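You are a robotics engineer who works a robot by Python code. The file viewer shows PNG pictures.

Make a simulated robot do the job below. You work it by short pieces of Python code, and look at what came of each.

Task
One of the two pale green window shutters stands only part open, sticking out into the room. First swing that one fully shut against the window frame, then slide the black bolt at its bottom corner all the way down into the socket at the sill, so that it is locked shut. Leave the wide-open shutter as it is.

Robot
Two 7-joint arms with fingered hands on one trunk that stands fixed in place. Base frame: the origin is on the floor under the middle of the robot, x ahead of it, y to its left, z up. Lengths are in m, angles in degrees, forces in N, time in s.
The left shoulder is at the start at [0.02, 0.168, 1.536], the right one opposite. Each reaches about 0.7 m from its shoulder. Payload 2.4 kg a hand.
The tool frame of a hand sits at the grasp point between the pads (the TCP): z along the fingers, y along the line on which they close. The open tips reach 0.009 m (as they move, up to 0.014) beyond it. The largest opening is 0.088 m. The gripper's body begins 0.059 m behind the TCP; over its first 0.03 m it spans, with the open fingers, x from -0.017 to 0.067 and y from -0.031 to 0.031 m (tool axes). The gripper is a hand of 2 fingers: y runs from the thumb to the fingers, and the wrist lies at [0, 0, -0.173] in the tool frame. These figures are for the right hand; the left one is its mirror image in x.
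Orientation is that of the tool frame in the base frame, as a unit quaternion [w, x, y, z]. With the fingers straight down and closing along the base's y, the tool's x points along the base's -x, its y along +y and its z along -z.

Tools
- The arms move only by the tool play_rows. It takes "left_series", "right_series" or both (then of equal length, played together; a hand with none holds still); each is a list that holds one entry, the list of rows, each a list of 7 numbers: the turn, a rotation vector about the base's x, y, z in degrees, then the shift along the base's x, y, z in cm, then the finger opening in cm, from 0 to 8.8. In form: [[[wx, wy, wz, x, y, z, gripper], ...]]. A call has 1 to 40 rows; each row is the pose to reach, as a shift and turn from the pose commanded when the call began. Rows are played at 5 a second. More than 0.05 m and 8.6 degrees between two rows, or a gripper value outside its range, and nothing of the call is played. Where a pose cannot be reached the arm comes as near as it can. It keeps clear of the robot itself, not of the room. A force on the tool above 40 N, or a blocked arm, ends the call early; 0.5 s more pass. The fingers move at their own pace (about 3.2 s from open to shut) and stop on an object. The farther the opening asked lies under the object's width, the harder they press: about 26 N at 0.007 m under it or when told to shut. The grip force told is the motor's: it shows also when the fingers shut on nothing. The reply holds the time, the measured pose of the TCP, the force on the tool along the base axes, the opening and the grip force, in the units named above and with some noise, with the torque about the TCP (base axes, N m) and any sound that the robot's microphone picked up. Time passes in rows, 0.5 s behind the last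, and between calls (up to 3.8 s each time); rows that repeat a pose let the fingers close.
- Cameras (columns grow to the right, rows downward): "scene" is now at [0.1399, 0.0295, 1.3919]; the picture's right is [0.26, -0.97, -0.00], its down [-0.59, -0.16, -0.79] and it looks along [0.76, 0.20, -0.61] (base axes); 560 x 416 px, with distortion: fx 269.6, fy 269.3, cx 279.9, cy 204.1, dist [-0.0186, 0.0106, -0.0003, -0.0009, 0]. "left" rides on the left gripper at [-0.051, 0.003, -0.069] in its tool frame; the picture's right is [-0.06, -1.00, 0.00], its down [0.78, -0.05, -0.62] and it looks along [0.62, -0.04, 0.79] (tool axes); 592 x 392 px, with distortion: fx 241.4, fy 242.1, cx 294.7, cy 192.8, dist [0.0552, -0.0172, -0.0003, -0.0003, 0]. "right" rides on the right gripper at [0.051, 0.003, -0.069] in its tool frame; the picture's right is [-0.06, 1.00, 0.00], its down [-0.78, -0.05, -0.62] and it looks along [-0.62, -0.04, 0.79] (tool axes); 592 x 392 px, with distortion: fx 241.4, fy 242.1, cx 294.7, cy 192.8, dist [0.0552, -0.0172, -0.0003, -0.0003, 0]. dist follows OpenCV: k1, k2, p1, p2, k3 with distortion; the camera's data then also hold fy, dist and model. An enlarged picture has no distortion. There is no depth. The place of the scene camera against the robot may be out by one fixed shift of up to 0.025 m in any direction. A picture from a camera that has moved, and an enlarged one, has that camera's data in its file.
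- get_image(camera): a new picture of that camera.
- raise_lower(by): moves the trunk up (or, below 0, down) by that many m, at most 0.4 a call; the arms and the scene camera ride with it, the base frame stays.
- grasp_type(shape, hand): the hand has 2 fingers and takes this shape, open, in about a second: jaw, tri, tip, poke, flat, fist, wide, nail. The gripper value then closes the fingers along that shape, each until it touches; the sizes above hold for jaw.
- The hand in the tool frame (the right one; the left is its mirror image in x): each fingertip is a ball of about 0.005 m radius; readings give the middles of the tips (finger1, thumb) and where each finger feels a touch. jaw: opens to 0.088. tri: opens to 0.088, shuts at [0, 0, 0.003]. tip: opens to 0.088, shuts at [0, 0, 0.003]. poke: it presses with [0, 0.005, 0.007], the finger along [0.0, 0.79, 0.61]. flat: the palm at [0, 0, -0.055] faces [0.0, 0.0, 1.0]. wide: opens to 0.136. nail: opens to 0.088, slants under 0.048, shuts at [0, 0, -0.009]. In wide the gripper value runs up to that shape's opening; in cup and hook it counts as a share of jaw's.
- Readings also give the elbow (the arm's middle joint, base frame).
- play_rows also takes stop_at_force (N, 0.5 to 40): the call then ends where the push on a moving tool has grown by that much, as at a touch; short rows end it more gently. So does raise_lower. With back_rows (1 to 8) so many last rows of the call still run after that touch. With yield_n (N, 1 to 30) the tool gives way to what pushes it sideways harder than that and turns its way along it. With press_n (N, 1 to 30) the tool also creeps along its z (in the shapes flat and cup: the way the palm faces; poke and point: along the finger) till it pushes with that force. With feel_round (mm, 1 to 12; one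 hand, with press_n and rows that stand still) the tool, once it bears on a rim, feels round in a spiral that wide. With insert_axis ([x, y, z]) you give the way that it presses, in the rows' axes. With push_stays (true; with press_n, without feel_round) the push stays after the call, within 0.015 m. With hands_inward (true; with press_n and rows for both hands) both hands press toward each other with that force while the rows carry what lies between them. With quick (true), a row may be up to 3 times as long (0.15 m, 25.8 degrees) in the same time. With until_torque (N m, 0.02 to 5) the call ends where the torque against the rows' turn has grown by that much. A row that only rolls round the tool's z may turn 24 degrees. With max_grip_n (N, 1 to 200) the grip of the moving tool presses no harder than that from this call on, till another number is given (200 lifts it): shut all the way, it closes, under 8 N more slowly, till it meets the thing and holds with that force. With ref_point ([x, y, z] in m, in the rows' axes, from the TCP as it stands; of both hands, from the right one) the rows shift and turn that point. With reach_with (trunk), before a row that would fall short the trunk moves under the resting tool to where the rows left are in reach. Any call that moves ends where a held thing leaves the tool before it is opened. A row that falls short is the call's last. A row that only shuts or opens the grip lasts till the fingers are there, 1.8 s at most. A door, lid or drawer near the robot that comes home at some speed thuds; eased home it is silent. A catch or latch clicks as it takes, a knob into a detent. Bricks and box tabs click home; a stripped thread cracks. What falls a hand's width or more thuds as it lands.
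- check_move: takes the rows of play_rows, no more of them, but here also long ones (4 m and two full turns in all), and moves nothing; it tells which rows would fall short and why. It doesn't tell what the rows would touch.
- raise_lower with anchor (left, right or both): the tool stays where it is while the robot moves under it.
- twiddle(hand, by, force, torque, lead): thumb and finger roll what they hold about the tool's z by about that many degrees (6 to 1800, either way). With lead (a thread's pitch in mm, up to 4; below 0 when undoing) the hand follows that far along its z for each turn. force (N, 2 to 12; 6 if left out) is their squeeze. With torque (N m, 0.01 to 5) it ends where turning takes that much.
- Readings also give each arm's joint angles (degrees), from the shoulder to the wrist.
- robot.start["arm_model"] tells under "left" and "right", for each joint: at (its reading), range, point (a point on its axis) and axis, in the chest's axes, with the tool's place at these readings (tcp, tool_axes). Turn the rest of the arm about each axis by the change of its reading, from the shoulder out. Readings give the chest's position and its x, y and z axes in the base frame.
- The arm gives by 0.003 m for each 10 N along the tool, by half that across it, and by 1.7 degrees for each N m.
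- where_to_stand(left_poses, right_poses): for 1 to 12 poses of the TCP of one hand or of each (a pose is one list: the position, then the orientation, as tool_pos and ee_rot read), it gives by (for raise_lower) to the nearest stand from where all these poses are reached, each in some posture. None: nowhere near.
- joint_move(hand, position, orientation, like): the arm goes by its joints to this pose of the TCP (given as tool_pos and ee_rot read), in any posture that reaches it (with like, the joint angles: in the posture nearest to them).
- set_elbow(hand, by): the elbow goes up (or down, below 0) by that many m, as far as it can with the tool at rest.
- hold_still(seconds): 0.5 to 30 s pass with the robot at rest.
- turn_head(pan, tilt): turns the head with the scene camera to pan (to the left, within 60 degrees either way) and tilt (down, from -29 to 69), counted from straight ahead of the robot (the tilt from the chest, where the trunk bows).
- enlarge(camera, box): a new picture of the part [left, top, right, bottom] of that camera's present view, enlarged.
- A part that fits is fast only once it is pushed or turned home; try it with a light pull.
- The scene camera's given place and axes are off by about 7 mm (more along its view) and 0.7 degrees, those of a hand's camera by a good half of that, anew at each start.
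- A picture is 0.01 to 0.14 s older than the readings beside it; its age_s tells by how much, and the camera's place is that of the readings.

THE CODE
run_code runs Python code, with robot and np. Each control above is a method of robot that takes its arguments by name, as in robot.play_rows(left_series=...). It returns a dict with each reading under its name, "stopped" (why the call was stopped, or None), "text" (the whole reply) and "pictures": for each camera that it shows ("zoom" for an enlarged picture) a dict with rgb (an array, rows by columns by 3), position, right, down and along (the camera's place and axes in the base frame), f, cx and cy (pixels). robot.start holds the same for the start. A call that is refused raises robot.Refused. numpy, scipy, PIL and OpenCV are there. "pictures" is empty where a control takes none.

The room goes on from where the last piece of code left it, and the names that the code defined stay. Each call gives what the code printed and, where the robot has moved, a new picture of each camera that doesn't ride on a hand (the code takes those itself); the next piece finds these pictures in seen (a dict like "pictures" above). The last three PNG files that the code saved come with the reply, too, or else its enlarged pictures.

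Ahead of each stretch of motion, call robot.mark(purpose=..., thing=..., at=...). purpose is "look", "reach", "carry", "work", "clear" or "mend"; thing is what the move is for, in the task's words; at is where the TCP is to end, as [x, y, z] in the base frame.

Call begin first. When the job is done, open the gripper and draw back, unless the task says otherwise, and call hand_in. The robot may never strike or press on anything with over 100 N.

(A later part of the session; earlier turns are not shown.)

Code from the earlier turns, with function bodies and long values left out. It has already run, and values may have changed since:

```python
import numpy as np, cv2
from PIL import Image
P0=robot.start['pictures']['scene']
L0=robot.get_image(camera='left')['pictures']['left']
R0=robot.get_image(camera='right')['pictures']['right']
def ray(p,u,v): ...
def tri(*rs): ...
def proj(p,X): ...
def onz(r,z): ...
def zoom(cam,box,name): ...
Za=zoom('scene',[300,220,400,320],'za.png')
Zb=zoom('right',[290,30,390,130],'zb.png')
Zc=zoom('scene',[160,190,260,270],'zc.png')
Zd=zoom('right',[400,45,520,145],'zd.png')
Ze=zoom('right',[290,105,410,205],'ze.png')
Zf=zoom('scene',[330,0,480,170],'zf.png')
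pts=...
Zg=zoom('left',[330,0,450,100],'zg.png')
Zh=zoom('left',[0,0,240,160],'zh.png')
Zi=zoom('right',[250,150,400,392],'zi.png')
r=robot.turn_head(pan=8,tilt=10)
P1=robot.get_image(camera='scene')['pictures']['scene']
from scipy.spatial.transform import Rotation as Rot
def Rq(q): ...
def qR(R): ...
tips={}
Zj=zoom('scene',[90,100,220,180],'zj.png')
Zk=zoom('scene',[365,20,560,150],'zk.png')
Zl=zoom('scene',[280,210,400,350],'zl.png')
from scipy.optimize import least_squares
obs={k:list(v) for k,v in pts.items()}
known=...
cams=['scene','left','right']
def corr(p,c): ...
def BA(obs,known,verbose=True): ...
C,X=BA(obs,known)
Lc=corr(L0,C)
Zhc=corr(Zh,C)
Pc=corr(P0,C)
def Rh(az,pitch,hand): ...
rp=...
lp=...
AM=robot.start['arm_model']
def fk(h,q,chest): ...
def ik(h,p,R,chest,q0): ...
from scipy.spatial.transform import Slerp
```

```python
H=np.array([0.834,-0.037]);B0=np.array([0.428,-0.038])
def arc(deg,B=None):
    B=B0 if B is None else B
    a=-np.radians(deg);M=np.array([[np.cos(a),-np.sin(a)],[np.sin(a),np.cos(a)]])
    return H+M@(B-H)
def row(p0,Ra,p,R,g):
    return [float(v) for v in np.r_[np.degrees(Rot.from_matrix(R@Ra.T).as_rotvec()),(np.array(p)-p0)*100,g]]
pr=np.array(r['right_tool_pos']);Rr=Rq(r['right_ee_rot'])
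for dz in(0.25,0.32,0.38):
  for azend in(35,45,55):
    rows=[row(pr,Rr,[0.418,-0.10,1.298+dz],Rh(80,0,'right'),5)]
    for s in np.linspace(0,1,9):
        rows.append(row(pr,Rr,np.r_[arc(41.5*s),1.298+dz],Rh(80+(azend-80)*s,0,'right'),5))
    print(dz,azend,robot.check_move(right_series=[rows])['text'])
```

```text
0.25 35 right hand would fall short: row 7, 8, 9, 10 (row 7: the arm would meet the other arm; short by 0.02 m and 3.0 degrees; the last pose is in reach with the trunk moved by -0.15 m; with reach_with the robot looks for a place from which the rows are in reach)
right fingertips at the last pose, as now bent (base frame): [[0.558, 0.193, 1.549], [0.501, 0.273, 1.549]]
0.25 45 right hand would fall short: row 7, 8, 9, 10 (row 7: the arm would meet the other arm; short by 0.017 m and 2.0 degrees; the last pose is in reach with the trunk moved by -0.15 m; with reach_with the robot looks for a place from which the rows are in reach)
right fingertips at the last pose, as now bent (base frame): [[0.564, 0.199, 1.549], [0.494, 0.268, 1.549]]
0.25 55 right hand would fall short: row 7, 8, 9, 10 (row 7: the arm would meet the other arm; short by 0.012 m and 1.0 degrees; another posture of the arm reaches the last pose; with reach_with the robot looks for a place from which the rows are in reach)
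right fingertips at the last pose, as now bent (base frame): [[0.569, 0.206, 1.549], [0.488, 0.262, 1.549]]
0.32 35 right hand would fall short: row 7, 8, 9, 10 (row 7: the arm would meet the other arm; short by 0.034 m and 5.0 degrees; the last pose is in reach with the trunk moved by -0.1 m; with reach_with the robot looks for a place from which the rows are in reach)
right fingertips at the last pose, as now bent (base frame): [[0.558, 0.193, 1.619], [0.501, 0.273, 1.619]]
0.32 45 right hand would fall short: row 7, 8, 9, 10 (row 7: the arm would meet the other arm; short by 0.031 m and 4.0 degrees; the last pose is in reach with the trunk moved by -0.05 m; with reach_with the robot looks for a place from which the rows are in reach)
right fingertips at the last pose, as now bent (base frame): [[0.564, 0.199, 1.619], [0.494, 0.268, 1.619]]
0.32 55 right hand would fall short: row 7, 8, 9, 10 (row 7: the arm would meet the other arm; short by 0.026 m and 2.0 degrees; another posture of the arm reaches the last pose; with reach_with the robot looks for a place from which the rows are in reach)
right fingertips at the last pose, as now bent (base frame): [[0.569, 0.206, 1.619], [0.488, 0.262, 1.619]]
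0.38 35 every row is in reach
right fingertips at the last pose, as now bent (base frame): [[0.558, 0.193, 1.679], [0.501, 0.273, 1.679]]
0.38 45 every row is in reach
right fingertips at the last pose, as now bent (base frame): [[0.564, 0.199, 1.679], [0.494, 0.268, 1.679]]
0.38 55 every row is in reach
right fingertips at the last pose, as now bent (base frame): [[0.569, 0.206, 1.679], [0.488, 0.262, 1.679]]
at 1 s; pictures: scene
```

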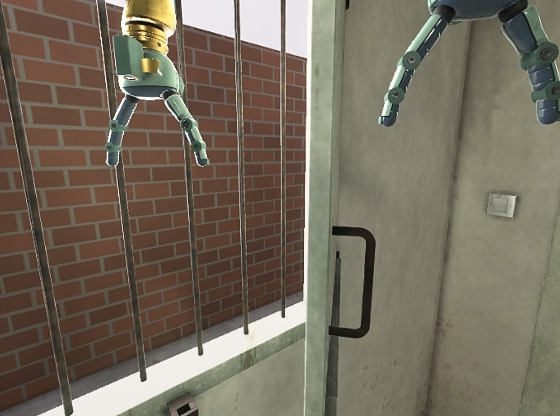

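```python
pl=np.array(r['left_tool_pos']);Rl=Rq(r['left_ee_rot'])
def Rroll(az,pitch,roll,hand): return Rh(az,pitch,hand)@Rot.from_rotvec([0,0,np.radians(roll)]).as_matrix()
for dz in(0.25,0.30):
  for (az,pit,roll) in((30,30,0),(20,35,0),(35,15,0)):
    Rw=Rroll(az,pit,roll,'left');W=np.array([0.42,0.27,1.11])
    rows=[row(pr,Rr,[0.418,-0.10,1.298+dz],Rh(80,0,'right'),5)]
    for s in np.linspace(0,1,9):
        rows.append(row(pr,Rr,np.r_[arc(41.5*s),1.298+dz],Rh(80+(42-80)*s,0,'right'),5))
    lr=[row(pl,Rl,W+[0,0,dz],Rroll(5,pit,roll,'left'),4)]*len(rows)
    lr+=[row(pl,Rl,[0.47,0.205,1.085+dz],Rw,4),row(pl,Rl,[0.513,0.233,1.055+dz],Rw,4),row(pl,Rl,[0.513,0.233,1.0+dz],Rw,4)]
    rows+=[rows[-1]]*3
    print(dz,az,pit,robot.check_move(right_series=[rows],left_series=[lr])['text'])
    ch=np.array([0.0054,0.0011,1.5368-dz])
    for h,rs,p0,Ra in(('left',lr,pl,Rl),('right',rows,pr,Rr)):
        q=np.array(r[h+'_joint angles']);prev=np.zeros(7)
        for i,w in enumerate(rs):
            w=np.array(w)
            if np.allclose(w,prev): continue
            for s in np.linspace(0,1,7)[1:]:
                u=prev+(w-prev)*s
                q,e=ik(h,p0+u[3:6]/100-[0,0,dz],Rot.from_rotvec(np.radians(u[:3])).as_matrix()@Ra,ch,q)
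            prev=w
            if h=='left' or (i in(0,1,9) and az==30): print('  ',h,i,np.round(q),round(e,1),fk(h,q,ch)[2][3])
```

```text
0.25 30 30 left hand would fall short: row 11, 12, 13 (row 11: joint 5 at its end (1 is at the shoulder); short by 0.081 m and 25.0 degrees; another posture of the arm reaches the last pose; with reach_with the robot looks for a place from which the rows are in reach)
left fingertips at the last pose, as now bent (base frame): [[0.489, 0.275, 1.251], [0.538, 0.19, 1.251]]
right fingertips at the last pose, as now bent (base frame): [[0.563, 0.198, 1.549], [0.496, 0.27, 1.549]]
   left 0 [  17.   68.  -28.  127. -163.   59.  -27.] 0.3 [0.0757 0.4149 1.1873]
   left 10 [ 106.   33. -138.  110. -150.   79.   40.] 0.0 [0.2529 0.3008 1.3337]
   left 11 [ 100.   32. -139.   95. -152.   68.   38.] 0.0 [0.2589 0.2962 1.3104]
   left 12 [  91.   28. -139.   87. -157.   66.   43.] 0.0 [0.2669 0.2814 1.2717]
   right 0 [ 107.   61. -110.   98.   14.   45.  171.] 0.0 [ 0.1695 -0.3918  1.3221]
   right 1 [ 104.   52. -107.   99.   17.   36.  168.] 0.0 [ 0.2033 -0.3648  1.3243]
   right 9 [ 84.  -8. -78.  62.   6. -27. 161.] 0.0 [ 0.2838 -0.1046  1.2664]
0.25 20 35 every row is in reach
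left fingertips at the last pose, as now bent (base frame): [[0.497, 0.278, 1.251], [0.531, 0.185, 1.251]]
right fingertips at the last pose, as now bent (base frame): [[0.563, 0.198, 1.549], [0.496, 0.27, 1.549]]
   left 0 [  78.   78.  -96.  126. -158.   55.  -10.] 0.0 [0.1025 0.4266 1.268 ]
   left 10 [  75.   51.  -95.  113. -161.   78.    5.] 0.0 [0.2038 0.3626 1.2382]
   left 11 [  73.   49.  -95.   98. -162.   66.    3.] 0.0 [0.21   0.3539 1.2288]
   left 12 [  86.   40. -126.   90. -163.   57.   27.] 0.0 [0.2413 0.3233 1.2562]
0.25 35 15 left hand would fall short: row 1, 2, 3, 4, 5, 6, 7, 8, 9, 10, 11, 12, 13 (row 1: joint 5 at its end (1 is at the shoulder); short by 0.022 m and 15.0 degrees; another posture of the arm reaches the last pose; with reach_with the robot looks for a place from which the rows are in reach)
left fingertips at the last pose, as now bent (base frame): [[0.485, 0.273, 1.252], [0.542, 0.192, 1.252]]
right fingertips at the last pose, as now bent (base frame): [[0.563, 0.198, 1.549], [0.496, 0.27, 1.549]]
   left 0 [   0.    5.   18.  127. -163.   55.  -99.] 0.1 [0.0493 0.2014 1.019 ]
   left 10 [   8.  -22.   24.  105. -163.   17. -127.] 87.5 [0.0804 0.0774 1.0382]
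   left 11 [  21.  -22.   33.   85. -163.    7. -135.] 67.1 [0.1359 0.0811 1.0572]
   left 12 [  23.  -22.   29.   69. -125.  -18. -171.] 36.2 [0.1441 0.0796 1.0621]
0.3 30 30 every row is in reach
left fingertips at the last pose, as now bent (base frame): [[0.489, 0.275, 1.301], [0.538, 0.19, 1.301]]
right fingertips at the last pose, as now bent (base frame): [[0.563, 0.198, 1.599], [0.496, 0.27, 1.599]]
   left 0 [  84.   80.  -94.  130. -155.   57.  -13.] 0.0 [0.0918 0.4303 1.2284]
   left 10 [  81.   47.  -93.  114. -159.   93.    9.] 0.0 [0.2207 0.3486 1.2033]
   left 11 [  78.   46.  -94.  100. -161.   81.    7.] 0.0 [0.2228 0.3441 1.1935]
   left 12 [  81.   42. -109.   95. -163.   75.   20.] 0.0 [0.2348 0.3295 1.1945]
   right 0 [ 125.   57. -125.   97.   24.   48.  171.] 0.0 [ 0.1644 -0.3829  1.3186]
   right 1 [ 120.   49. -120.   97.   29.   39.  167.] 0.0 [ 0.196  -0.3552  1.3248]
   right 9 [ 92.  -8. -79.  60.  17. -28. 157.] 0.0 [ 0.2835 -0.1023  1.254 ]
0.3 20 35 every row is in reach
left fingertips at the last pose, as now bent (base frame): [[0.497, 0.278, 1.301], [0.531, 0.185, 1.301]]
right fingertips at the last pose, as now bent (base frame): [[0.563, 0.198, 1.599], [0.496, 0.27, 1.599]]
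   left 0 [  86.   79.  -93.  129. -146.   59.  -18.] 0.0 [0.0966 0.4291 1.2314]
   left 10 [  83.   53.  -93.  116. -153.   82.    1.] 0.0 [0.2037 0.3674 1.2138]
   left 11 [  80.   51.  -94.  102. -155.   70.   -2.] 0.0 [0.2084 0.3614 1.2032]
   left 12 [  74.   48.  -97.   97. -162.   65.    4.] 0.0 [0.2112 0.3527 1.1789]
0.3 35 15 left hand would fall short: row 1, 2, 3, 4, 5, 6, 7, 8, 11, 12, 13 (row 1: joint 5 at its end (1 is at the shoulder); short by 0.011 m and 10.0 degrees; another posture of the arm reaches the last pose; with reach_with the robot looks for a place from which the rows are in reach)
left fingertips at the last pose, as now bent (base frame): [[0.485, 0.273, 1.302], [0.542, 0.192, 1.302]]
right fingertips at the last pose, as now bent (base frame): [[0.563, 0.198, 1.599], [0.496, 0.27, 1.599]]
   left 0 [   9.    5.   20.  132. -163.   68.  -99.] 1.5 [0.0869 0.1992 0.9755]
   left 10 [  10.  -22.   25.  113. -163.   28. -127.] 99.5 [0.0916 0.0777 0.9911]
   left 11 [  22.  -22.   32.   94. -163.   17. -134.] 81.3 [0.1379 0.0807 1.0084]
   left 12 [  21.  -22.   34.   84. -163.    6. -135.] 65.6 [0.1362 0.0812 1.0073]
at 1 s; pictures: scene
```

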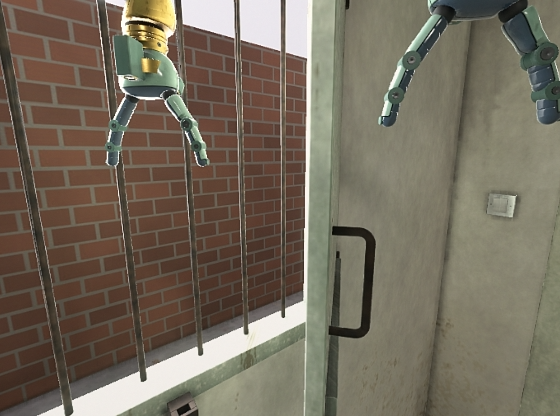

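```python
def brief(r):
    print('stopped:',r['stopped'],'t',r['time'])
    for h in('left','right'):
        print(h,r[h+'_tool_pos'],r[h+'_ee_rot'],'F',r[h+'_ft_force'],'M',r[h+'_moment'],'gap',r[h+'_finger_gap'],'grip',r[h+'_grasp_force'],'q',r[h+'_joint angles'],'elb',r[h+'_elbow'])
    known_=('time','left_tool','left_ee','left_ft','left_mom','left_finger','left_grasp','left_shape','left_joint','left_elbow','right_tool','right_ee','right_ft','right_mom','right_finger','right_grasp','right_shape','right_joint','right_elbow','trunk','head','chest axes')
    for l in r['text'].split('\n'):
        if not l.startswith(known_): print('  ',l)
def pic(cam,name=None):
    p=robot.get_image(camera=cam)['pictures'][cam];p['cam']=cam
    if name: Image.fromarray(p['rgb']).resize((p['rgb'].shape[1]*2,p['rgb'].shape[0]*2),Image.LANCZOS).save(name)
    return p
def zoom(cam,box,name):
    z=robot.enlarge(camera=cam,box=box)['pictures']['zoom'];z['cam']=cam
    Image.fromarray(z['rgb']).save(name);return z
robot.mark(purpose="reach",thing="handle of the part-open shutter",at=[0.351,-0.077,1.187])
r=robot.raise_lower(by=-0.28)
print(r['text'])
P2=pic('scene','s2.png');R2=pic('right','r2.png');L2=pic('left','l2.png')
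```

```text
time: 5.3
left_tool_pos: [0.4061, 0.1837, 1.1573]
left_ee_rot: [-0.001, 0.0, 1.0, 0.001]
left_ft_force: [0.4, -0.4, 0.1]
left_moment: [-0.01, 0.0, 0.0]
left_finger_gap: 0.0881
left_grasp_force: 0.1
left_shape: jaw
left_fingertips: [[-0.0003, 0.0489, 0.0039], [0.0, -0.05, 0.0035]]
left_joint angles: [88.8, 47.4, -69.4, 98.6, -89.5, 108.3, -39.0]
left_elbow: [0.2307, 0.3497, 1.2524]
right_tool_pos: [0.3509, -0.077, 1.1879]
right_ee_rot: [-0.001, 0.0, 1.0, 0.0]
right_ft_force: [0.9, 0.2, 0.0]
right_moment: [0.03, -0.01, -0.01]
right_finger_gap: 0.088
right_grasp_force: 0.0
right_shape: jaw
right_fingertips: [[-0.0001, 0.049, 0.005], [-0.0001, -0.0506, 0.0037]]
right_joint angles: [110.0, 36.5, -89.2, 109.1, -72.5, 96.1, 163.7]
right_elbow: [0.2495, -0.3049, 1.3293]
trunk travel left (down, up): [-0.485, 0.365]
chest position: [0.0125, -0.0, 1.2555]
chest axes: [[0.9993, 0.0, -0.0376], [0.0, 1.0, -0.0004], [0.0376, 0.0004, 0.9993]]
head pan, tilt: [7.9, 10.1]
at 5 s; pictures: scene, s2.png, r2.png, l2.png
```

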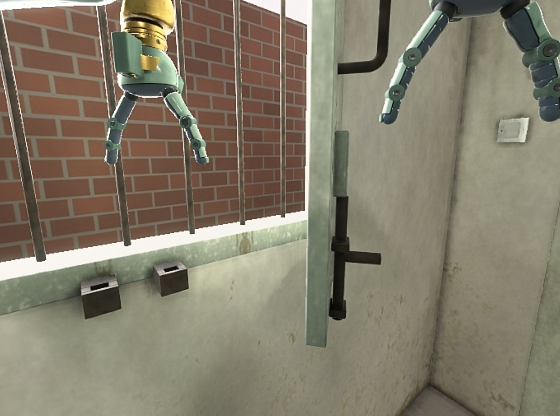

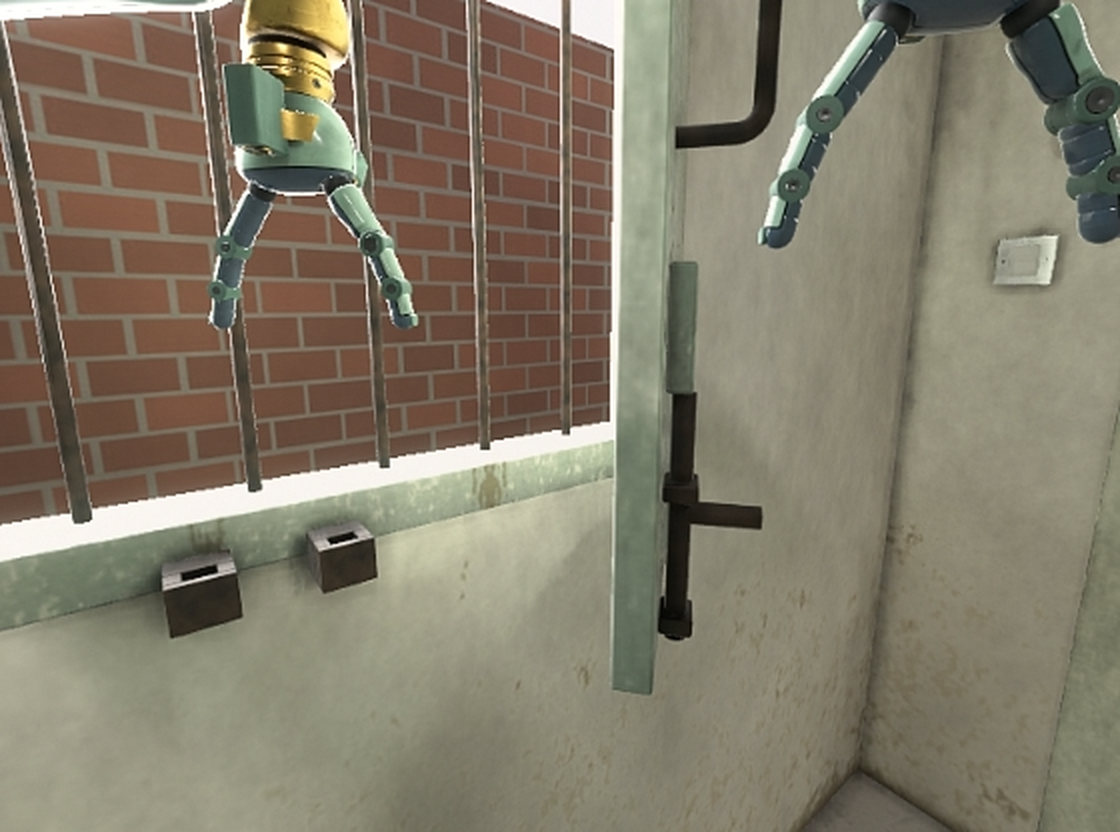

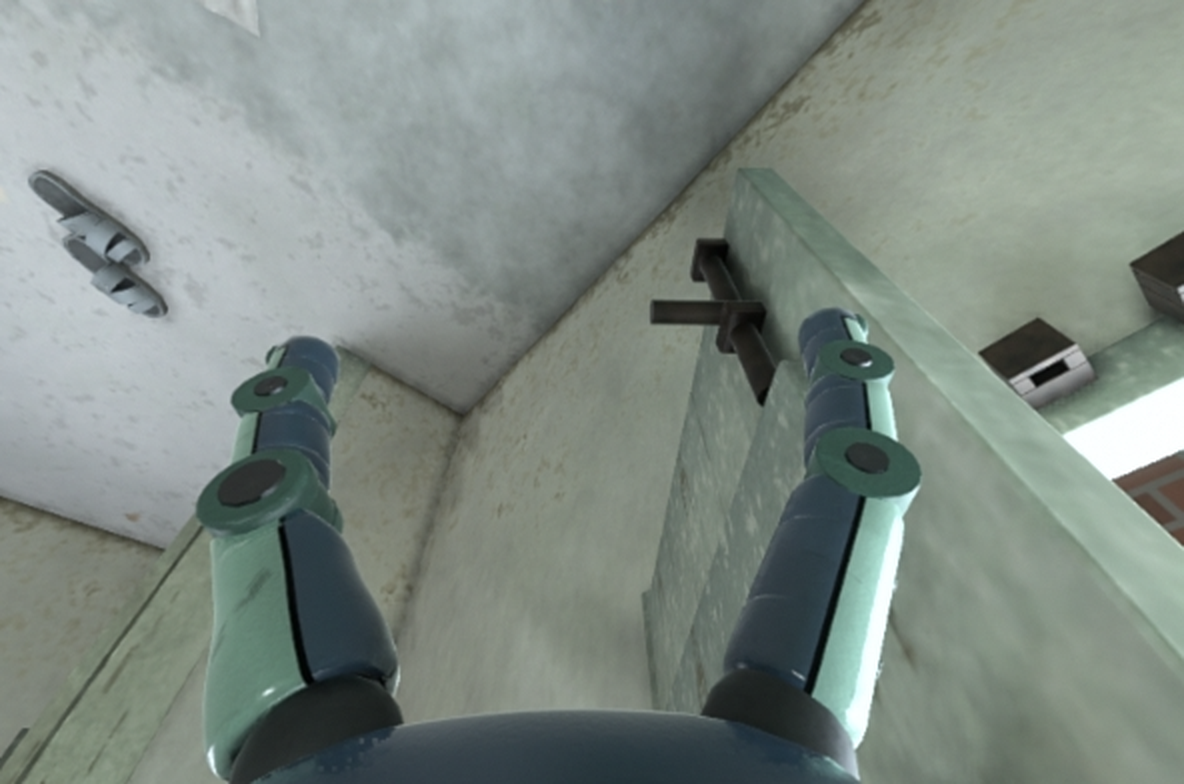

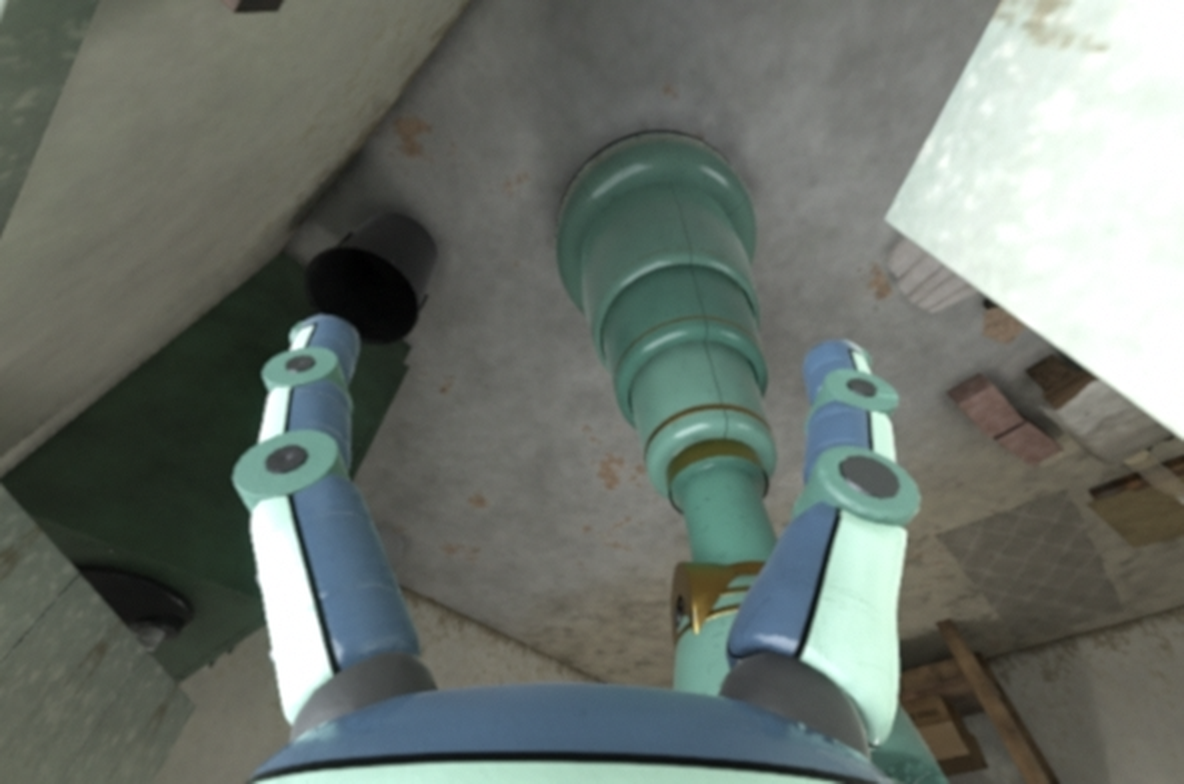

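```python
Zm=zoom('scene',[280,185,420,355],'zm.png')
Zn=zoom('scene',[70,230,200,330],'zn.png')
Zo=zoom('right',[310,70,560,220],'zo.png')
```

```text
at 5 s; pictures: zm.png, zn.png, zo.png
```

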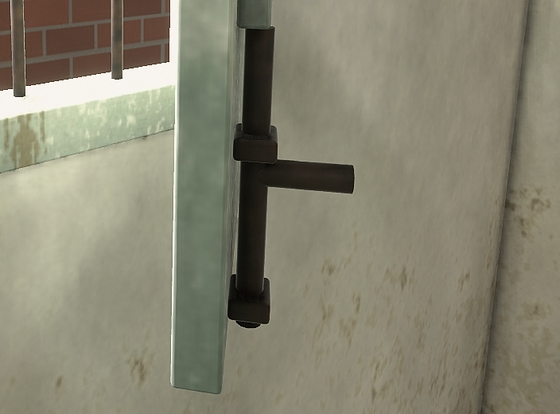

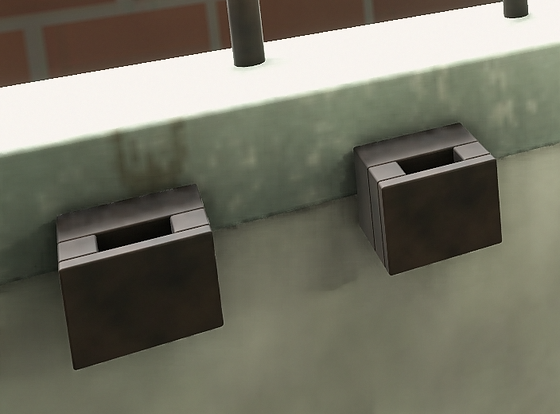

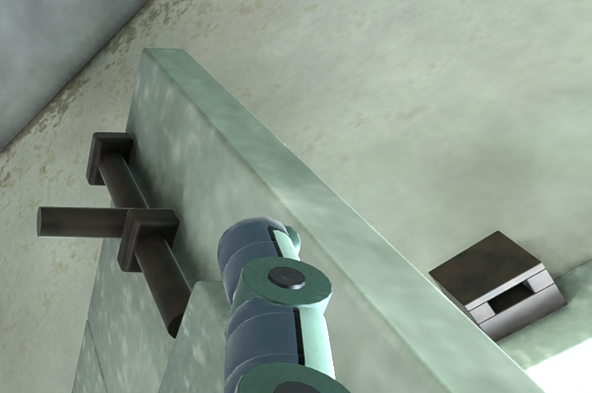

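```python
obs['shut corner room']+=[(Zm,221,393),(Zo,143,48)]
obs['shut corner out']+=[(Zm,171,387),(Zo,183,48),(L2,886/2-.25,218/2-.25)]
obs['knob tip']+=[(Zm,353,179),(Zo,39,221)]
obs['sockL front-left top']+=[(Zn,58,269)]
obs['sockL front-right top']+=[(Zn,212,231)]
obs['sockL front-left bot']+=[(Zn,73,370)]
obs['sockL front-right bot']+=[(Zn,224,325),(R2,1129/2-.25,263/2-.25)]
obs['sockL back-left top']+=[(Zn,56,215)]
obs['sockL back-right top']+=[(Zn,196,184)]
obs['sockR front-left top']+=[(Zn,381,187),(Zo,542,263)]
obs['sockR front-left bot']+=[(Zn,389,275),(Zo,498,230)]
obs['sockR front-right bot']+=[(Zn,502,241),(Zo,428,272)]
obs['sockR front-right top']+=[(Zn,496,158),(Zo,465,307)]
obs['sockR back-left top']+=[(Zn,354,147),(Zo,568,303)]
obs['bar']+=[(Zn,249,61)]
obs['bar last']+=[(Zm,117,77)]
obs['floor corner']+=[(P2,430,385.5),(R2,231,207.5)]
obs['handle bot root']+=[(P2,338,68.3)]
obs['low guide top corner']=[(Zm,269,307),(Zo,96,139),(Za,283,283)]
obs['up guide top corner']=[(Zm,277,143),(Zo,134,219),(Za,316,160)]
obs['hinge pin top']+=[]
tips2={h:np.array(r[h+'_tool_pos'])+np.array(r[h+'_fingertips'])@Rq(r[h+'_ee_rot']).T for h in('left','right')}
C,X=BA(obs,known)
# handle bar axis
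Zlc=corr(Zl,C);xb=X['handle top root'][0]-0.0035
for uv in[(368,120),(354,320)]:
    o,d=ray(Zlc,*uv);print(o+d*(xb-o[0])/d[0])
```

```text
22.22737678334349 [[-0.0009  0.0022  0.0094]
 [-0.0083 -0.0036 -0.0002]
 [ 0.001   0.0017 -0.001 ]
 [ 0.0048  0.0014  0.0011]
 [ 0.0037  0.0017 -0.0034]
 [-0.0087  0.0088 -0.0009]
 [-0.0144 -0.0007 -0.0066]]
shut corner room [0.3764 0.0081 0.9797] [0.0016 0.0007 0.0013] [[0.3, -0.6], [-0.2, -0.4], [-0.3, 0.1], [-0.1, -0.0]]
shut corner out [0.3781 0.0269 0.9786] [0.0016 0.0008 0.0014] [[0.0, 0.6], [0.5, 0.6], [-0.1, -1.5], [1.0, 0.8], [1.2, 0.6], [0.0, 0.2]]
knob tip [ 0.4188 -0.045   1.0532] [0.0017 0.0007 0.0011] [[-0.1, -0.9], [-0.0, -0.6], [-0.4, -0.0], [-0.4, -0.1]]
handle top corner [ 0.4309 -0.0331  1.3552] [0.0018 0.0008 0.001 ] [[3.9, 2.3], [8.0, 0.6], [-0.1, -1.0]]
handle bot corner [ 0.43   -0.0343  1.2431] [0.0018 0.0007 0.0013] [[-0.1, 0.9], [-0.2, -0.6], [-0.0, -1.6]]
sockL front-left top [0.4433 0.3332 0.9693] [0.0022 0.0021 0.0018] [[-0.3, -0.1], [-0.6, 0.1], [-0.4, -0.2]]
sockL front-right top [0.474  0.3022 0.9692] [0.0023 0.002  0.0019] [[1.0, -0.1], [-0.8, 0.3], [-1.3, -0.2]]
sockL front-left bot [0.442  0.3317 0.9335] [0.0022 0.0022 0.0021] [[-0.1, -0.1], [-0.0, -0.0], [0.0, 0.0]]
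sockL front-right bot [0.4725 0.3004 0.9335] [0.0019 0.0019 0.0018] [[1.2, 0.4], [-0.3, -0.3], [-0.3, 0.6], [0.1, 0.2]]
sockL back-left top [0.4744 0.3641 0.9705] [0.0023 0.0023 0.0019] [[1.3, -0.3], [0.3, 0.0], [-0.4, 0.2]]
sockL back-right top [0.5065 0.3347 0.9692] [0.0024 0.0022 0.002 ] [[0.9, -0.5], [0.2, -0.1], [-0.3, 0.2]]
sockR front-left top [0.5142 0.2625 0.9691] [0.0021 0.0018 0.0017] [[0.6, 0.4], [-0.7, 1.5], [0.2, 0.4], [0.5, -0.3]]
sockR front-left bot [0.5136 0.2619 0.9327] [0.0021 0.0018 0.0019] [[0.1, -1.3], [-0.1, 0.1], [0.6, 0.7], [0.3, -0.1]]
sockR front-right bot [0.5441 0.2308 0.9332] [0.0023 0.0017 0.002 ] [[1.1, -0.5], [0.3, -0.0], [0.0, 0.5], [0.2, 0.0]]
sockR front-right top [0.5444 0.2312 0.9698] [0.0023 0.0017 0.0018] [[0.3, -1.3], [-0.2, 0.7], [-0.3, -0.5], [-0.1, -0.8]]
sockR back-left top [0.5459 0.2943 0.9698] [0.0022 0.002  0.0018] [[1.3, 0.4], [0.7, 0.1], [-0.0, 0.2], [0.0, 0.1]]
bar [0.564  0.3525 0.9977] [0.0028 0.0024 0.0021] [[0.9, -2.1], [0.6, -0.7], [0.3, 0.9]]
handle top root [0.4344 0.0035 1.3576] [0.0017 0.0008 0.0009] [[-8.1, -0.9], [-1.3, -0.3], [-0.9, -0.8]]
handle bot root [0.4327 0.0032 1.238 ] [0.0013 0.0006 0.0008] [[-2.9, -2.3], [-1.0, -0.4], [-0.2, -2.0], [0.0, 0.2]]
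hinge pin top [ 0.849  -0.0373  1.1798] [0.0066 0.0015 0.0036] [[0.2, 0.0], [0.4, 0.3], [0.4, 0.1]]
floor corner [ 1.4092 -0.5726 -0.0019] [0.024  0.0117 0.0281] [[-0.5, 0.4], [-0.8, 0.2], [0.0, -0.3], [0.0, -0.1]]
bar last [0.8047 0.1047 1.0004] [0.0063 0.0017 0.0032] [[0.5, 0.1], [-0.4, -0.2], [0.0, 0.0]]
low guide top corner [ 0.4106 -0.0128  0.9966] [0.0018 0.0007 0.0014] [[0.3, -0.1], [0.3, 0.6], [-0.5, 2.5]]
up guide top corner [ 0.4101 -0.0125  1.0705] [0.0017 0.0007 0.0011] [[0.0, -0.4], [-0.1, 0.5], [-0.9, 3.9]]
[ 0.4309 -0.0372  1.3377]
[ 0.4309 -0.0369  1.2577]
at 5 s; pictures: none, as the robot has not moved
```

```python
H=np.array([0.843,-0.037]);B0=np.array([0.430,-0.037])
def ease(t,a=0.2):
    t=np.clip(t,0,1);v=1/(1-a)
    return np.where(t<a,v*t*t/(2*a),np.where(t>1-a,1-v*(1-t)**2/(2*a),v*(t-a/2)))
def bez(P,s):
    P=[np.array(p,float) for p in P]
    while len(P)>1: P=[a+(b-a)*s for a,b in zip(P[:-1],P[1:])]
    return P[0]
def sl(Ra,Rb,s): return Rot.from_rotvec(Rot.from_matrix(Rb@Ra.T).as_rotvec()*s).as_matrix()@Ra
def steps(rows):
    a=np.array([[0]*7]+rows);Rs=Rot.from_rotvec(np.radians(a[:,:3]))
    return np.degrees((Rs[1:]*Rs[:-1].inv()).magnitude()).max(),np.linalg.norm(np.diff(a[:,3:6],axis=0),axis=1).max()
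def handpts(g,h):
    s=1 if h=='right' else -1;o=[]
    for sy in(1,-1):
        for t in np.linspace(0,1,6): o.append([0,sy*((g/200+0.005)*(1-t)+0.022*t),0.004-0.063*t])
    for x in(-0.012,0.062):
        for y in(-0.025,0.025):
            for z in(-0.064,-0.10): o.append([s*x,y,z])
    return np.array(o)
pr=np.array(r['right_tool_pos']);Rr=Rq(r['right_ee_rot']);pl=np.array(r['left_tool_pos']);Rl=Rq(r['left_ee_rot'])
AZ0=78;Rg=Rh(AZ0,0,'right');G=np.r_[B0,1.295]+Rg[:,2]*0.004
W=np.array([0.40,0.245,1.11]);Rw=Rh(10,36,'left')
N=28;rr=[];lr=[]
for i in range(1,N+1):
    t=i/N
    p=bez([pr,pr+[0.01,-0.04,0.07],G-Rg[:,2]*0.15,G],float(ease(t,0.25)));R=sl(Rr,Rg,float(ease(t/0.78)))
    g=max(4.0,8.8-0.5*i)
    rr.append(row(pr,Rr,p,R,g))
    s=float(ease(t/0.8,0.3));lr.append(row(pl,Rl,pl+(W-pl)*s,sl(Rl,Rw,s),max(3.2,8.8-0.5*i)))
    Q=p+handpts(g,'right')@R.T
    dbar=np.sqrt(((Q[:,:2]-B0)**2).sum(1)+np.clip(np.abs(Q[:,2]-1.298)-0.06,0,None)**2).min()
    if i%2==0: print(i,p,'bar',round(dbar,3),'ymax',round(Q[:,1].max(),3))
print(steps(rr),steps(lr))
print(robot.check_move(right_series=[rr],left_series=[lr])['text'])
rr2=rr+[row(pr,Rr,np.r_[arc(41*s,G[:2]),G[2]],Rh(AZ0-41*s,0,'right'),0) for s in np.linspace(0.125,1,8)]
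lr2=lr+[lr[-1]]*8
Rb=Rh(22,36,'left')
lr2+=[row(pl,Rl,[0.48,0.22,1.08],Rb,3),row(pl,Rl,[0.52,0.236,1.053],Rb,3),row(pl,Rl,[0.52,0.236,0.995],Rb,3)];rr2+=[rr2[-1]]*3
print(robot.check_move(right_series=[rr2],left_series=[lr2])['text'])
```

```text
2 [ 0.3513 -0.0786  1.1907] bar 0.066 ymax -0.035
4 [ 0.3528 -0.0837  1.199 ] bar 0.064 ymax -0.045
6 [ 0.3558 -0.0923  1.2121] bar 0.07 ymax -0.06
8 [ 0.3609 -0.1036  1.2283] bar 0.069 ymax -0.078
10 [ 0.3674 -0.1138  1.2433] bar 0.075 ymax -0.095
12 [ 0.3748 -0.1214  1.2565] bar 0.078 ymax -0.106
14 [ 0.3829 -0.1251  1.2677] bar 0.081 ymax -0.114
16 [ 0.3917 -0.1237  1.277 ] bar 0.081 ymax -0.117
18 [ 0.4008 -0.116   1.2845] bar 0.077 ymax -0.11
20 [ 0.4101 -0.1008  1.2899] bar 0.065 ymax -0.092
22 [ 0.4191 -0.078   1.2933] bar 0.045 ymax -0.069
24 [ 0.4257 -0.0552  1.2947] bar 0.029 ymax -0.046
26 [ 0.4296 -0.039   1.295 ] bar 0.025 ymax -0.03
28 [ 0.4308 -0.0331  1.295 ] bar 0.025 ymax -0.024
(np.float64(7.274314488375768), np.float64(1.2904911839323459)) (np.float64(3.5046200165181975), np.float64(0.49532636819763953))
every row is in reach
left fingertips at the last pose, as now bent (base frame): [[0.392, 0.293, 1.109], [0.409, 0.195, 1.109]]
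right fingertips at the last pose, as now bent (base frame): [[0.477, -0.039, 1.295], [0.38, -0.02, 1.295]]
every row is in reach
left fingertips at the last pose, as now bent (base frame): [[0.502, 0.281, 0.994], [0.539, 0.19, 0.994]]
right fingertips at the last pose, as now bent (base frame): [[0.565, 0.2, 1.295], [0.504, 0.278, 1.295]]
at 5 s; pictures: scene
```

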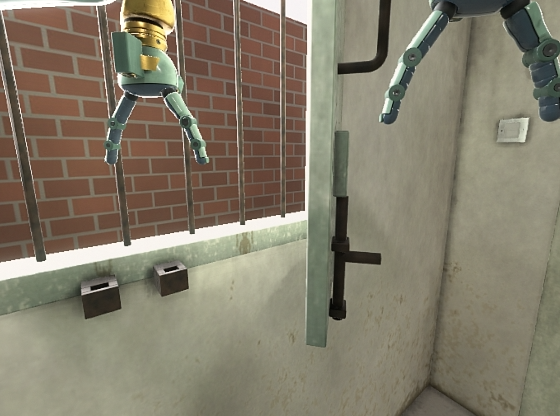

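```python
robot.mark(purpose="reach",thing="handle of the part-open shutter",at=[float(v) for v in G])
r=robot.play_rows(right_series=[rr],left_series=[lr]);brief(r)
R3=pic('right','r3.png');L3=pic('left','l3.png')
print(proj(corr(R3,C),np.array([np.r_[B0,1.295],np.r_[B0,1.25],np.r_[B0,1.34]]))*2)
```

```text
stopped: None t 11.8
left [0.3986, 0.2438, 1.1104] [0.453, -0.078, 0.887, 0.038] F [0.1, -0.6, -0.7] M [-0.02, -0.01, 0.0] gap 0.0317 grip 0.1 q [71.9, 76.9, -79.8, 138.1, -153.4, 72.8, -8.9] elb [0.1106, 0.425, 1.2291]
right [0.4291, -0.0325, 1.2946] [-0.445, 0.551, 0.444, 0.549] F [0.2, -0.2, 0.1] M [0.0, -0.05, 0.0] gap 0.0401 grip 0.0 q [117.0, 52.4, -114.8, 104.0, 26.5, 31.4, 164.9] elb [0.2017, -0.3667, 1.3248]
   left joints allow a turn about the tool's z of: [170.0, -190.0]
   right joints allow a turn about the tool's z of: [30.0, -360.0]
   chest position: [0.0125, -0.0002, 1.256]
[[583.2576 374.616 ]
 [595.734  527.9415]
 [557.7338  63.8436]]
at 12 s; pictures: scene, r3.png, l3.png
```

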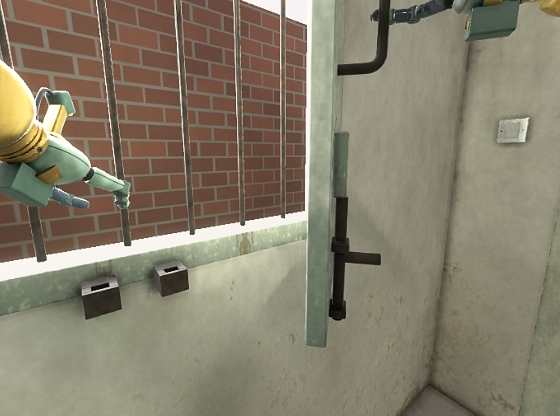

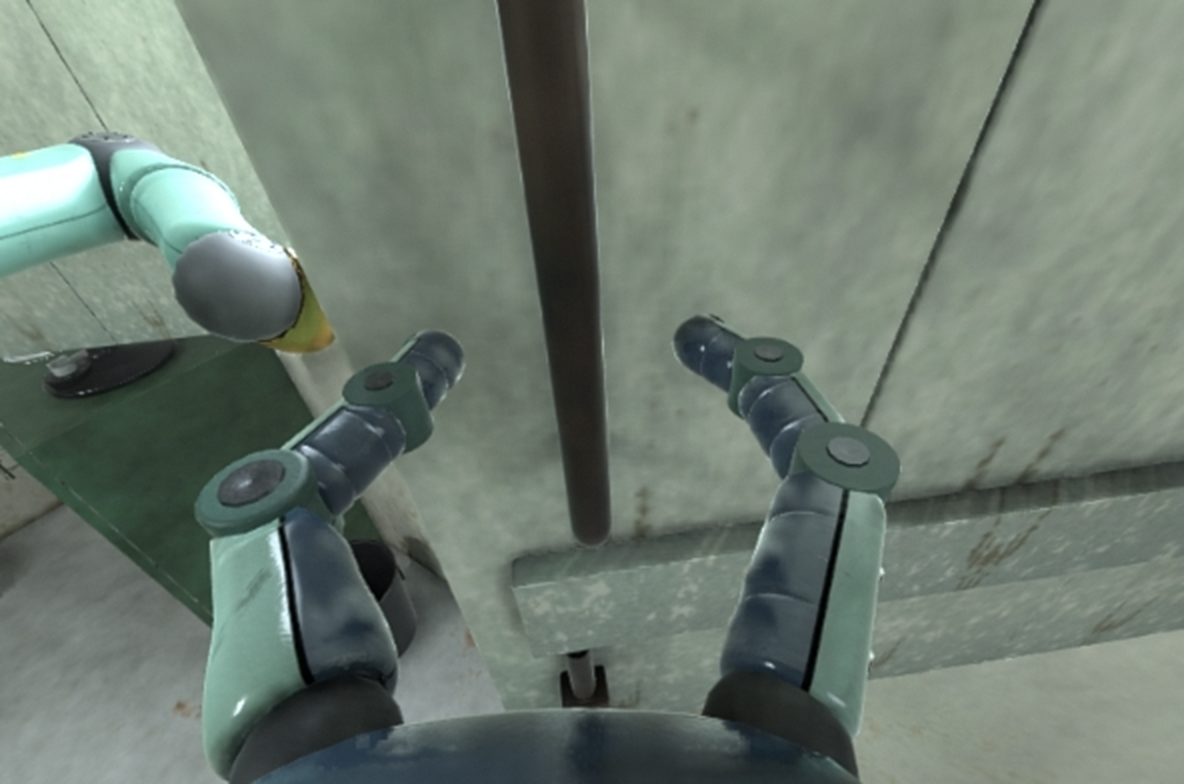

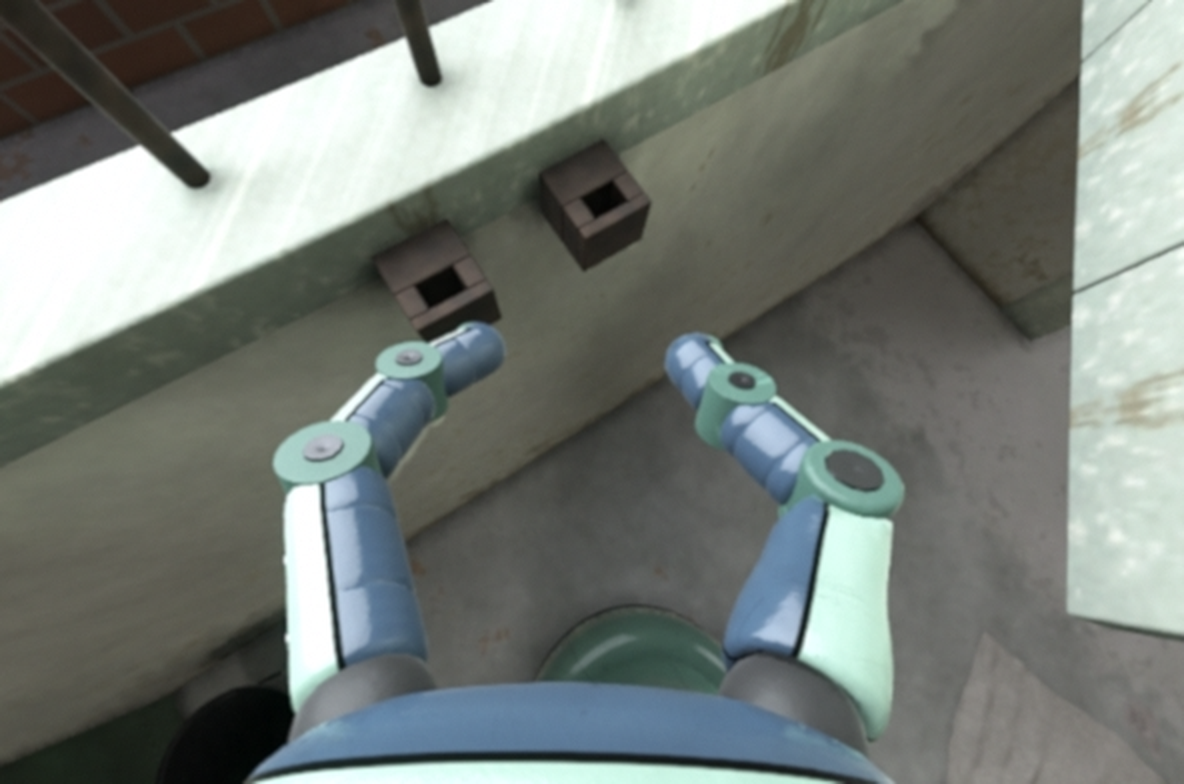

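```python
pr=np.array(r['right_tool_pos']);Rr=Rq(r['right_ee_rot'])
print(r['right_fingertips'])
d=-Rr[:,2]*0.006+Rr[:,1]*0.001
robot.mark(purpose="reach",thing="handle of the part-open shutter",at=[float(v) for v in pr+d])
rows=[[0,0,0,*[float(v) for v in d*100*s],g] for s,g in((0.4,3.4),(0.8,2.8),(1,2.2),(1,0.0),(1,0.0),(1,0.0))]
r=robot.play_rows(right_series=[rows]);brief(r);print(r['right_fingertips'])
R4=pic('right','r4.png')
```

```text
[[0.0002, 0.0252, 0.0044], [0.0, -0.0244, 0.0031]]
stopped: stopped in row 6 (right hand): the held thing left the tool; the commanded pose is now the measured one t 14.0
left [0.3983, 0.2437, 1.1107] [0.453, -0.078, 0.887, 0.038] F [0.4, -1.2, -0.5] M [0.01, -0.02, 0.01] gap 0.0317 grip 0.1 q [71.9, 76.9, -79.7, 138.2, -153.3, 72.9, -8.9] elb [0.1106, 0.425, 1.2291]
right [0.4278, -0.039, 1.2948] [-0.446, 0.551, 0.445, 0.548] F [-0.3, 0.4, 1.0] M [0.0, -0.01, 0.02] gap 0.004 grip 0.1 q [117.7, 53.3, -115.5, 103.9, 25.9, 32.4, 165.6] elb [0.1985, -0.3714, 1.3247]
   left_mean force: [0.01, -0.32, -0.1]
   right_mean force: [0.21, -0.44, 0.18]
   right joints allow a turn about the tool's z of: [30.0, -360.0]
   chest position: [0.0126, -0.0003, 1.256]
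   stopped in row 6 (right hand): the held thing left the tool; the commanded pose is now the measured one
[[0.0005, 0.003, 0.002], [0.0, -0.0059, 0.0019]]
at 14 s; pictures: scene, r4.png
```

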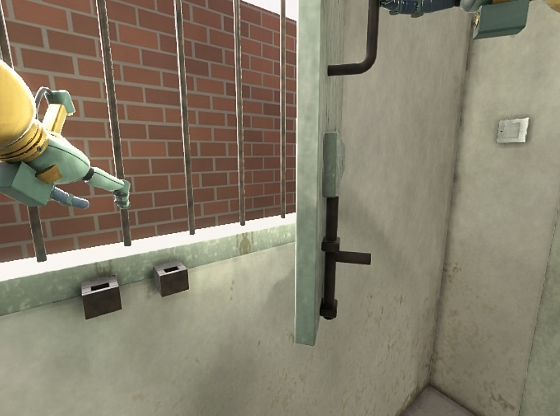

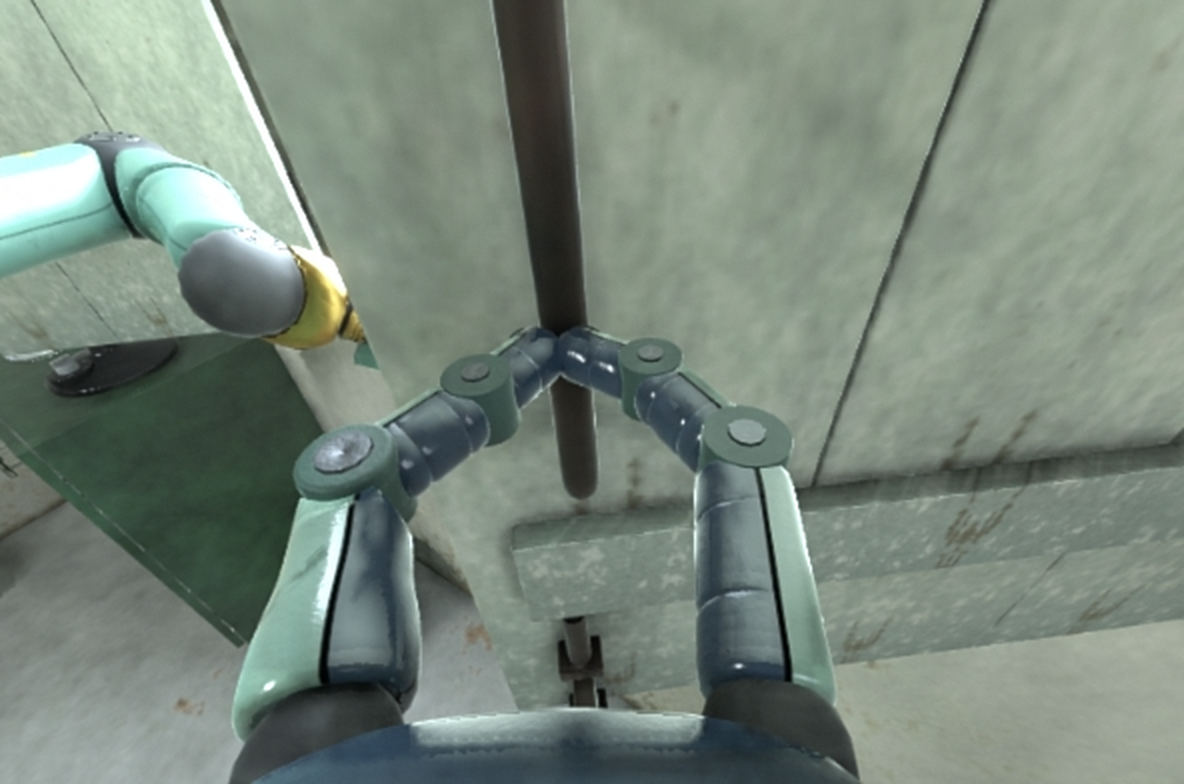

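```python
Zp=zoom('scene',[280,185,420,355],'zp.png')
def at_angle(P,deg): return np.r_[arc(deg,np.array(P[:2])),P[2]]
for th in(1.0,1.4,1.8):
    print(th,proj(corr(Zp,C),np.array([at_angle(X[k],th) for k in('shut corner room','shut corner out','knob tip')])).round(1).tolist())
```

```text
1.0 [[199.0, 390.2], [151.3, 384.4], [333.3, 179.4]]
1.4 [[190.7, 388.7], [143.4, 382.7], [326.0, 179.1]]
1.8 [[182.4, 387.1], [135.4, 381.0], [318.7, 178.7]]
at 14 s; pictures: zp.png
```

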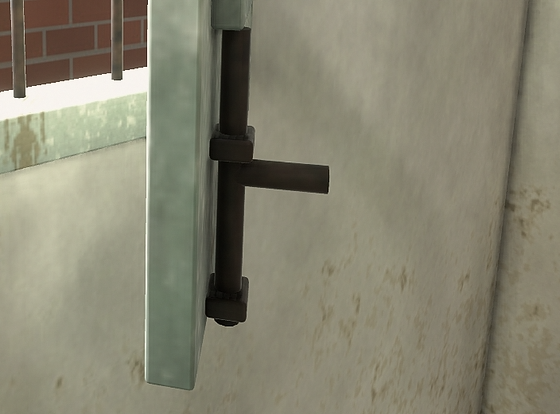

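```python
F0=np.array([0.4330,0.0033]);NA0=85.0
def nrm(th): a=np.radians(NA0-th);return np.array([np.cos(a),np.sin(a),0])
def tcp_on(th): return np.r_[arc(th,F0),1.295]-0.0075*nrm(th)
pr=np.array(r['right_tool_pos']);Rr=Rq(r['right_ee_rot'])
T1=tcp_on(1.3)-0.003*nrm(1.3);R1=Rh(82,0,'right')
robot.mark(purpose="mend",thing="handle of the part-open shutter",at=[float(v) for v in T1])
rows=[[0,0,0,0,0,0,2.4]]
for i,g in zip(range(1,7),(2.4,2.4,2.4,2.4,1.6,1.0)):
    s=float(ease(i/6,0.3));rows.append(row(pr,Rr,pr+(T1-pr)*s,sl(Rr,R1,s),g))
rows.append(rows[-1][:6]+[0.3])
r=robot.play_rows(right_series=[rows]);brief(r);print(r['right_fingertips'])
R5=pic('right','r5.png')
cmdR=(T1,R1)
```

```text
stopped: None t 17.0
left [0.3983, 0.2438, 1.1107] [0.453, -0.078, 0.887, 0.038] F [-0.1, -1.1, -0.5] M [0.03, 0.0, 0.0] gap 0.0317 grip 0.1 q [71.9, 76.9, -79.7, 138.2, -153.2, 72.9, -8.9] elb [0.1135, 0.426, 1.2277]
right [0.4324, 0.0024, 1.2959] [-0.461, 0.535, 0.463, 0.536] F [-0.3, -0.1, 0.0] M [0.01, -0.02, 0.03] gap 0.0029 grip 0.0 q [116.7, 45.0, -115.2, 99.8, 31.1, 33.2, 161.8] elb [0.2217, -0.3407, 1.3312]
   right joints allow a turn about the tool's z of: [30.0, -360.0]
   chest position: [0.0127, -0.0, 1.2558]
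[[0.0002, 0.0042, 0.0022], [0.0, -0.0059, 0.0019]]
at 17 s; pictures: scene, r5.png
```

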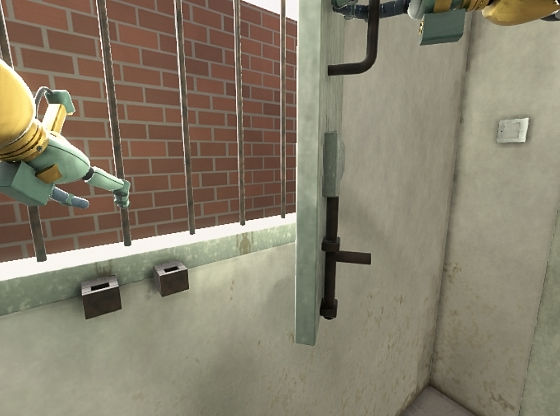

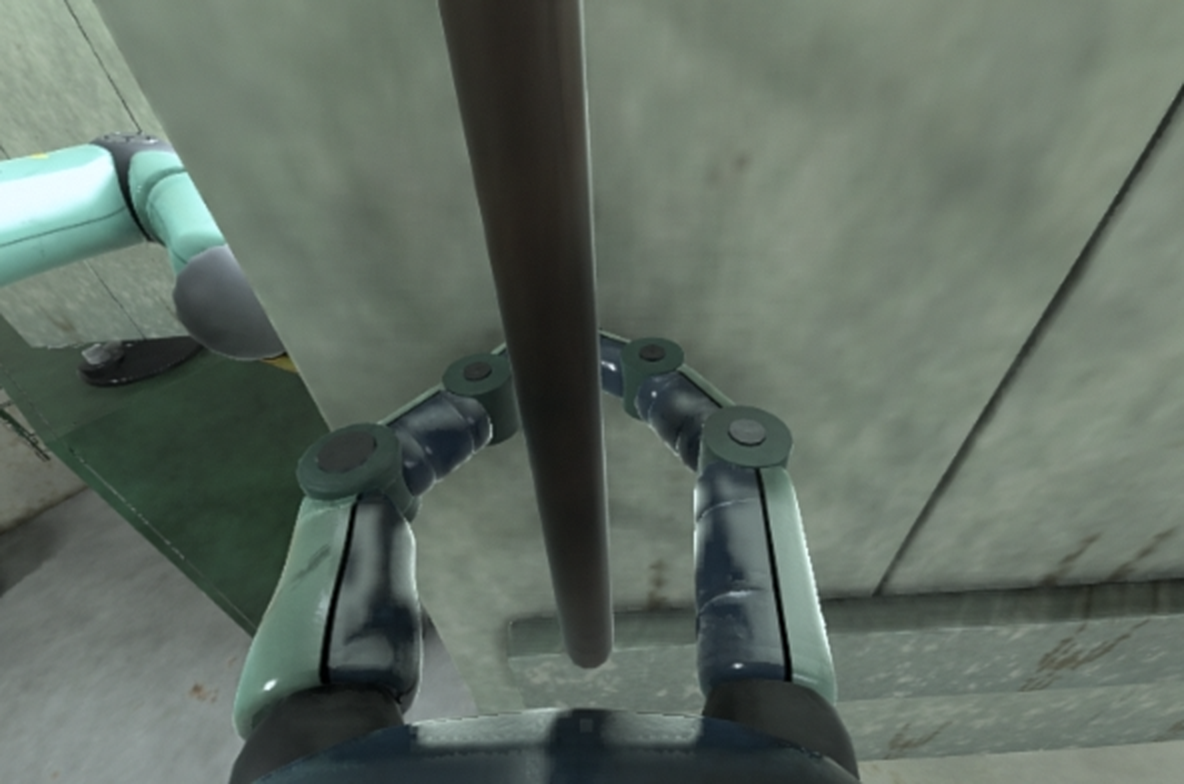

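```python
p0,Ra=cmdR
N=26;th0=0.9;th1=37.8
rows=[]
for i in range(1,N+1):
    th=th0+(th1-th0)*float(ease(i/N,0.3))
    rows.append(row(p0,Ra,tcp_on(th),Rh(82-(th-th0),0,'right'),0.3))
ck=robot.check_move(right_series=[rows+[row(p0,Ra,tcp_on(41),Rh(42,0,'right'),0.3)]])['text'];print(ck,steps(rows),tcp_on(th1))
if ck.startswith('every row'):
    robot.mark(purpose="work",thing="part-open shutter",at=[float(v) for v in tcp_on(39.5)])
    r=robot.play_rows(right_series=[rows]);brief(r)
    cmdR=(tcp_on(th1),Rh(82-(th1-th0),0,'right'))
    R6=pic('right','r6.png');L6=pic('left','l6.png')
```

```text
every row is in reach
right fingertips at the last pose, as now bent (base frame): [[0.559, 0.256, 1.296], [0.552, 0.263, 1.296]] (np.float64(2.027472527472537), np.float64(1.4577018701304665)) [0.5386 0.2406 1.295 ]
stopped: None t 23.3
left [0.3986, 0.2459, 1.1111] [0.453, -0.079, 0.887, 0.039] F [-0.1, 0.1, 1.1] M [-0.03, 0.0, -0.01] gap 0.0317 grip 0.0 q [71.9, 76.7, -79.8, 138.3, -153.4, 73.2, -8.7] elb [0.1126, 0.4234, 1.2321]
right [0.5394, 0.2416, 1.2966] [-0.27, 0.651, 0.273, 0.654] F [0.3, -0.1, -0.3] M [0.01, 0.01, -0.02] gap 0.0044 grip 0.2 q [86.9, -10.0, -70.6, 58.9, 17.4, -25.1, 144.3] elb [0.2907, -0.0973, 1.2406]
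   right joints allow a turn about the tool's z of: [70.0, -190.0]
   chest position: [0.0128, 0.0027, 1.2553]
at 23 s; pictures: scene, r6.png, l6.png
```

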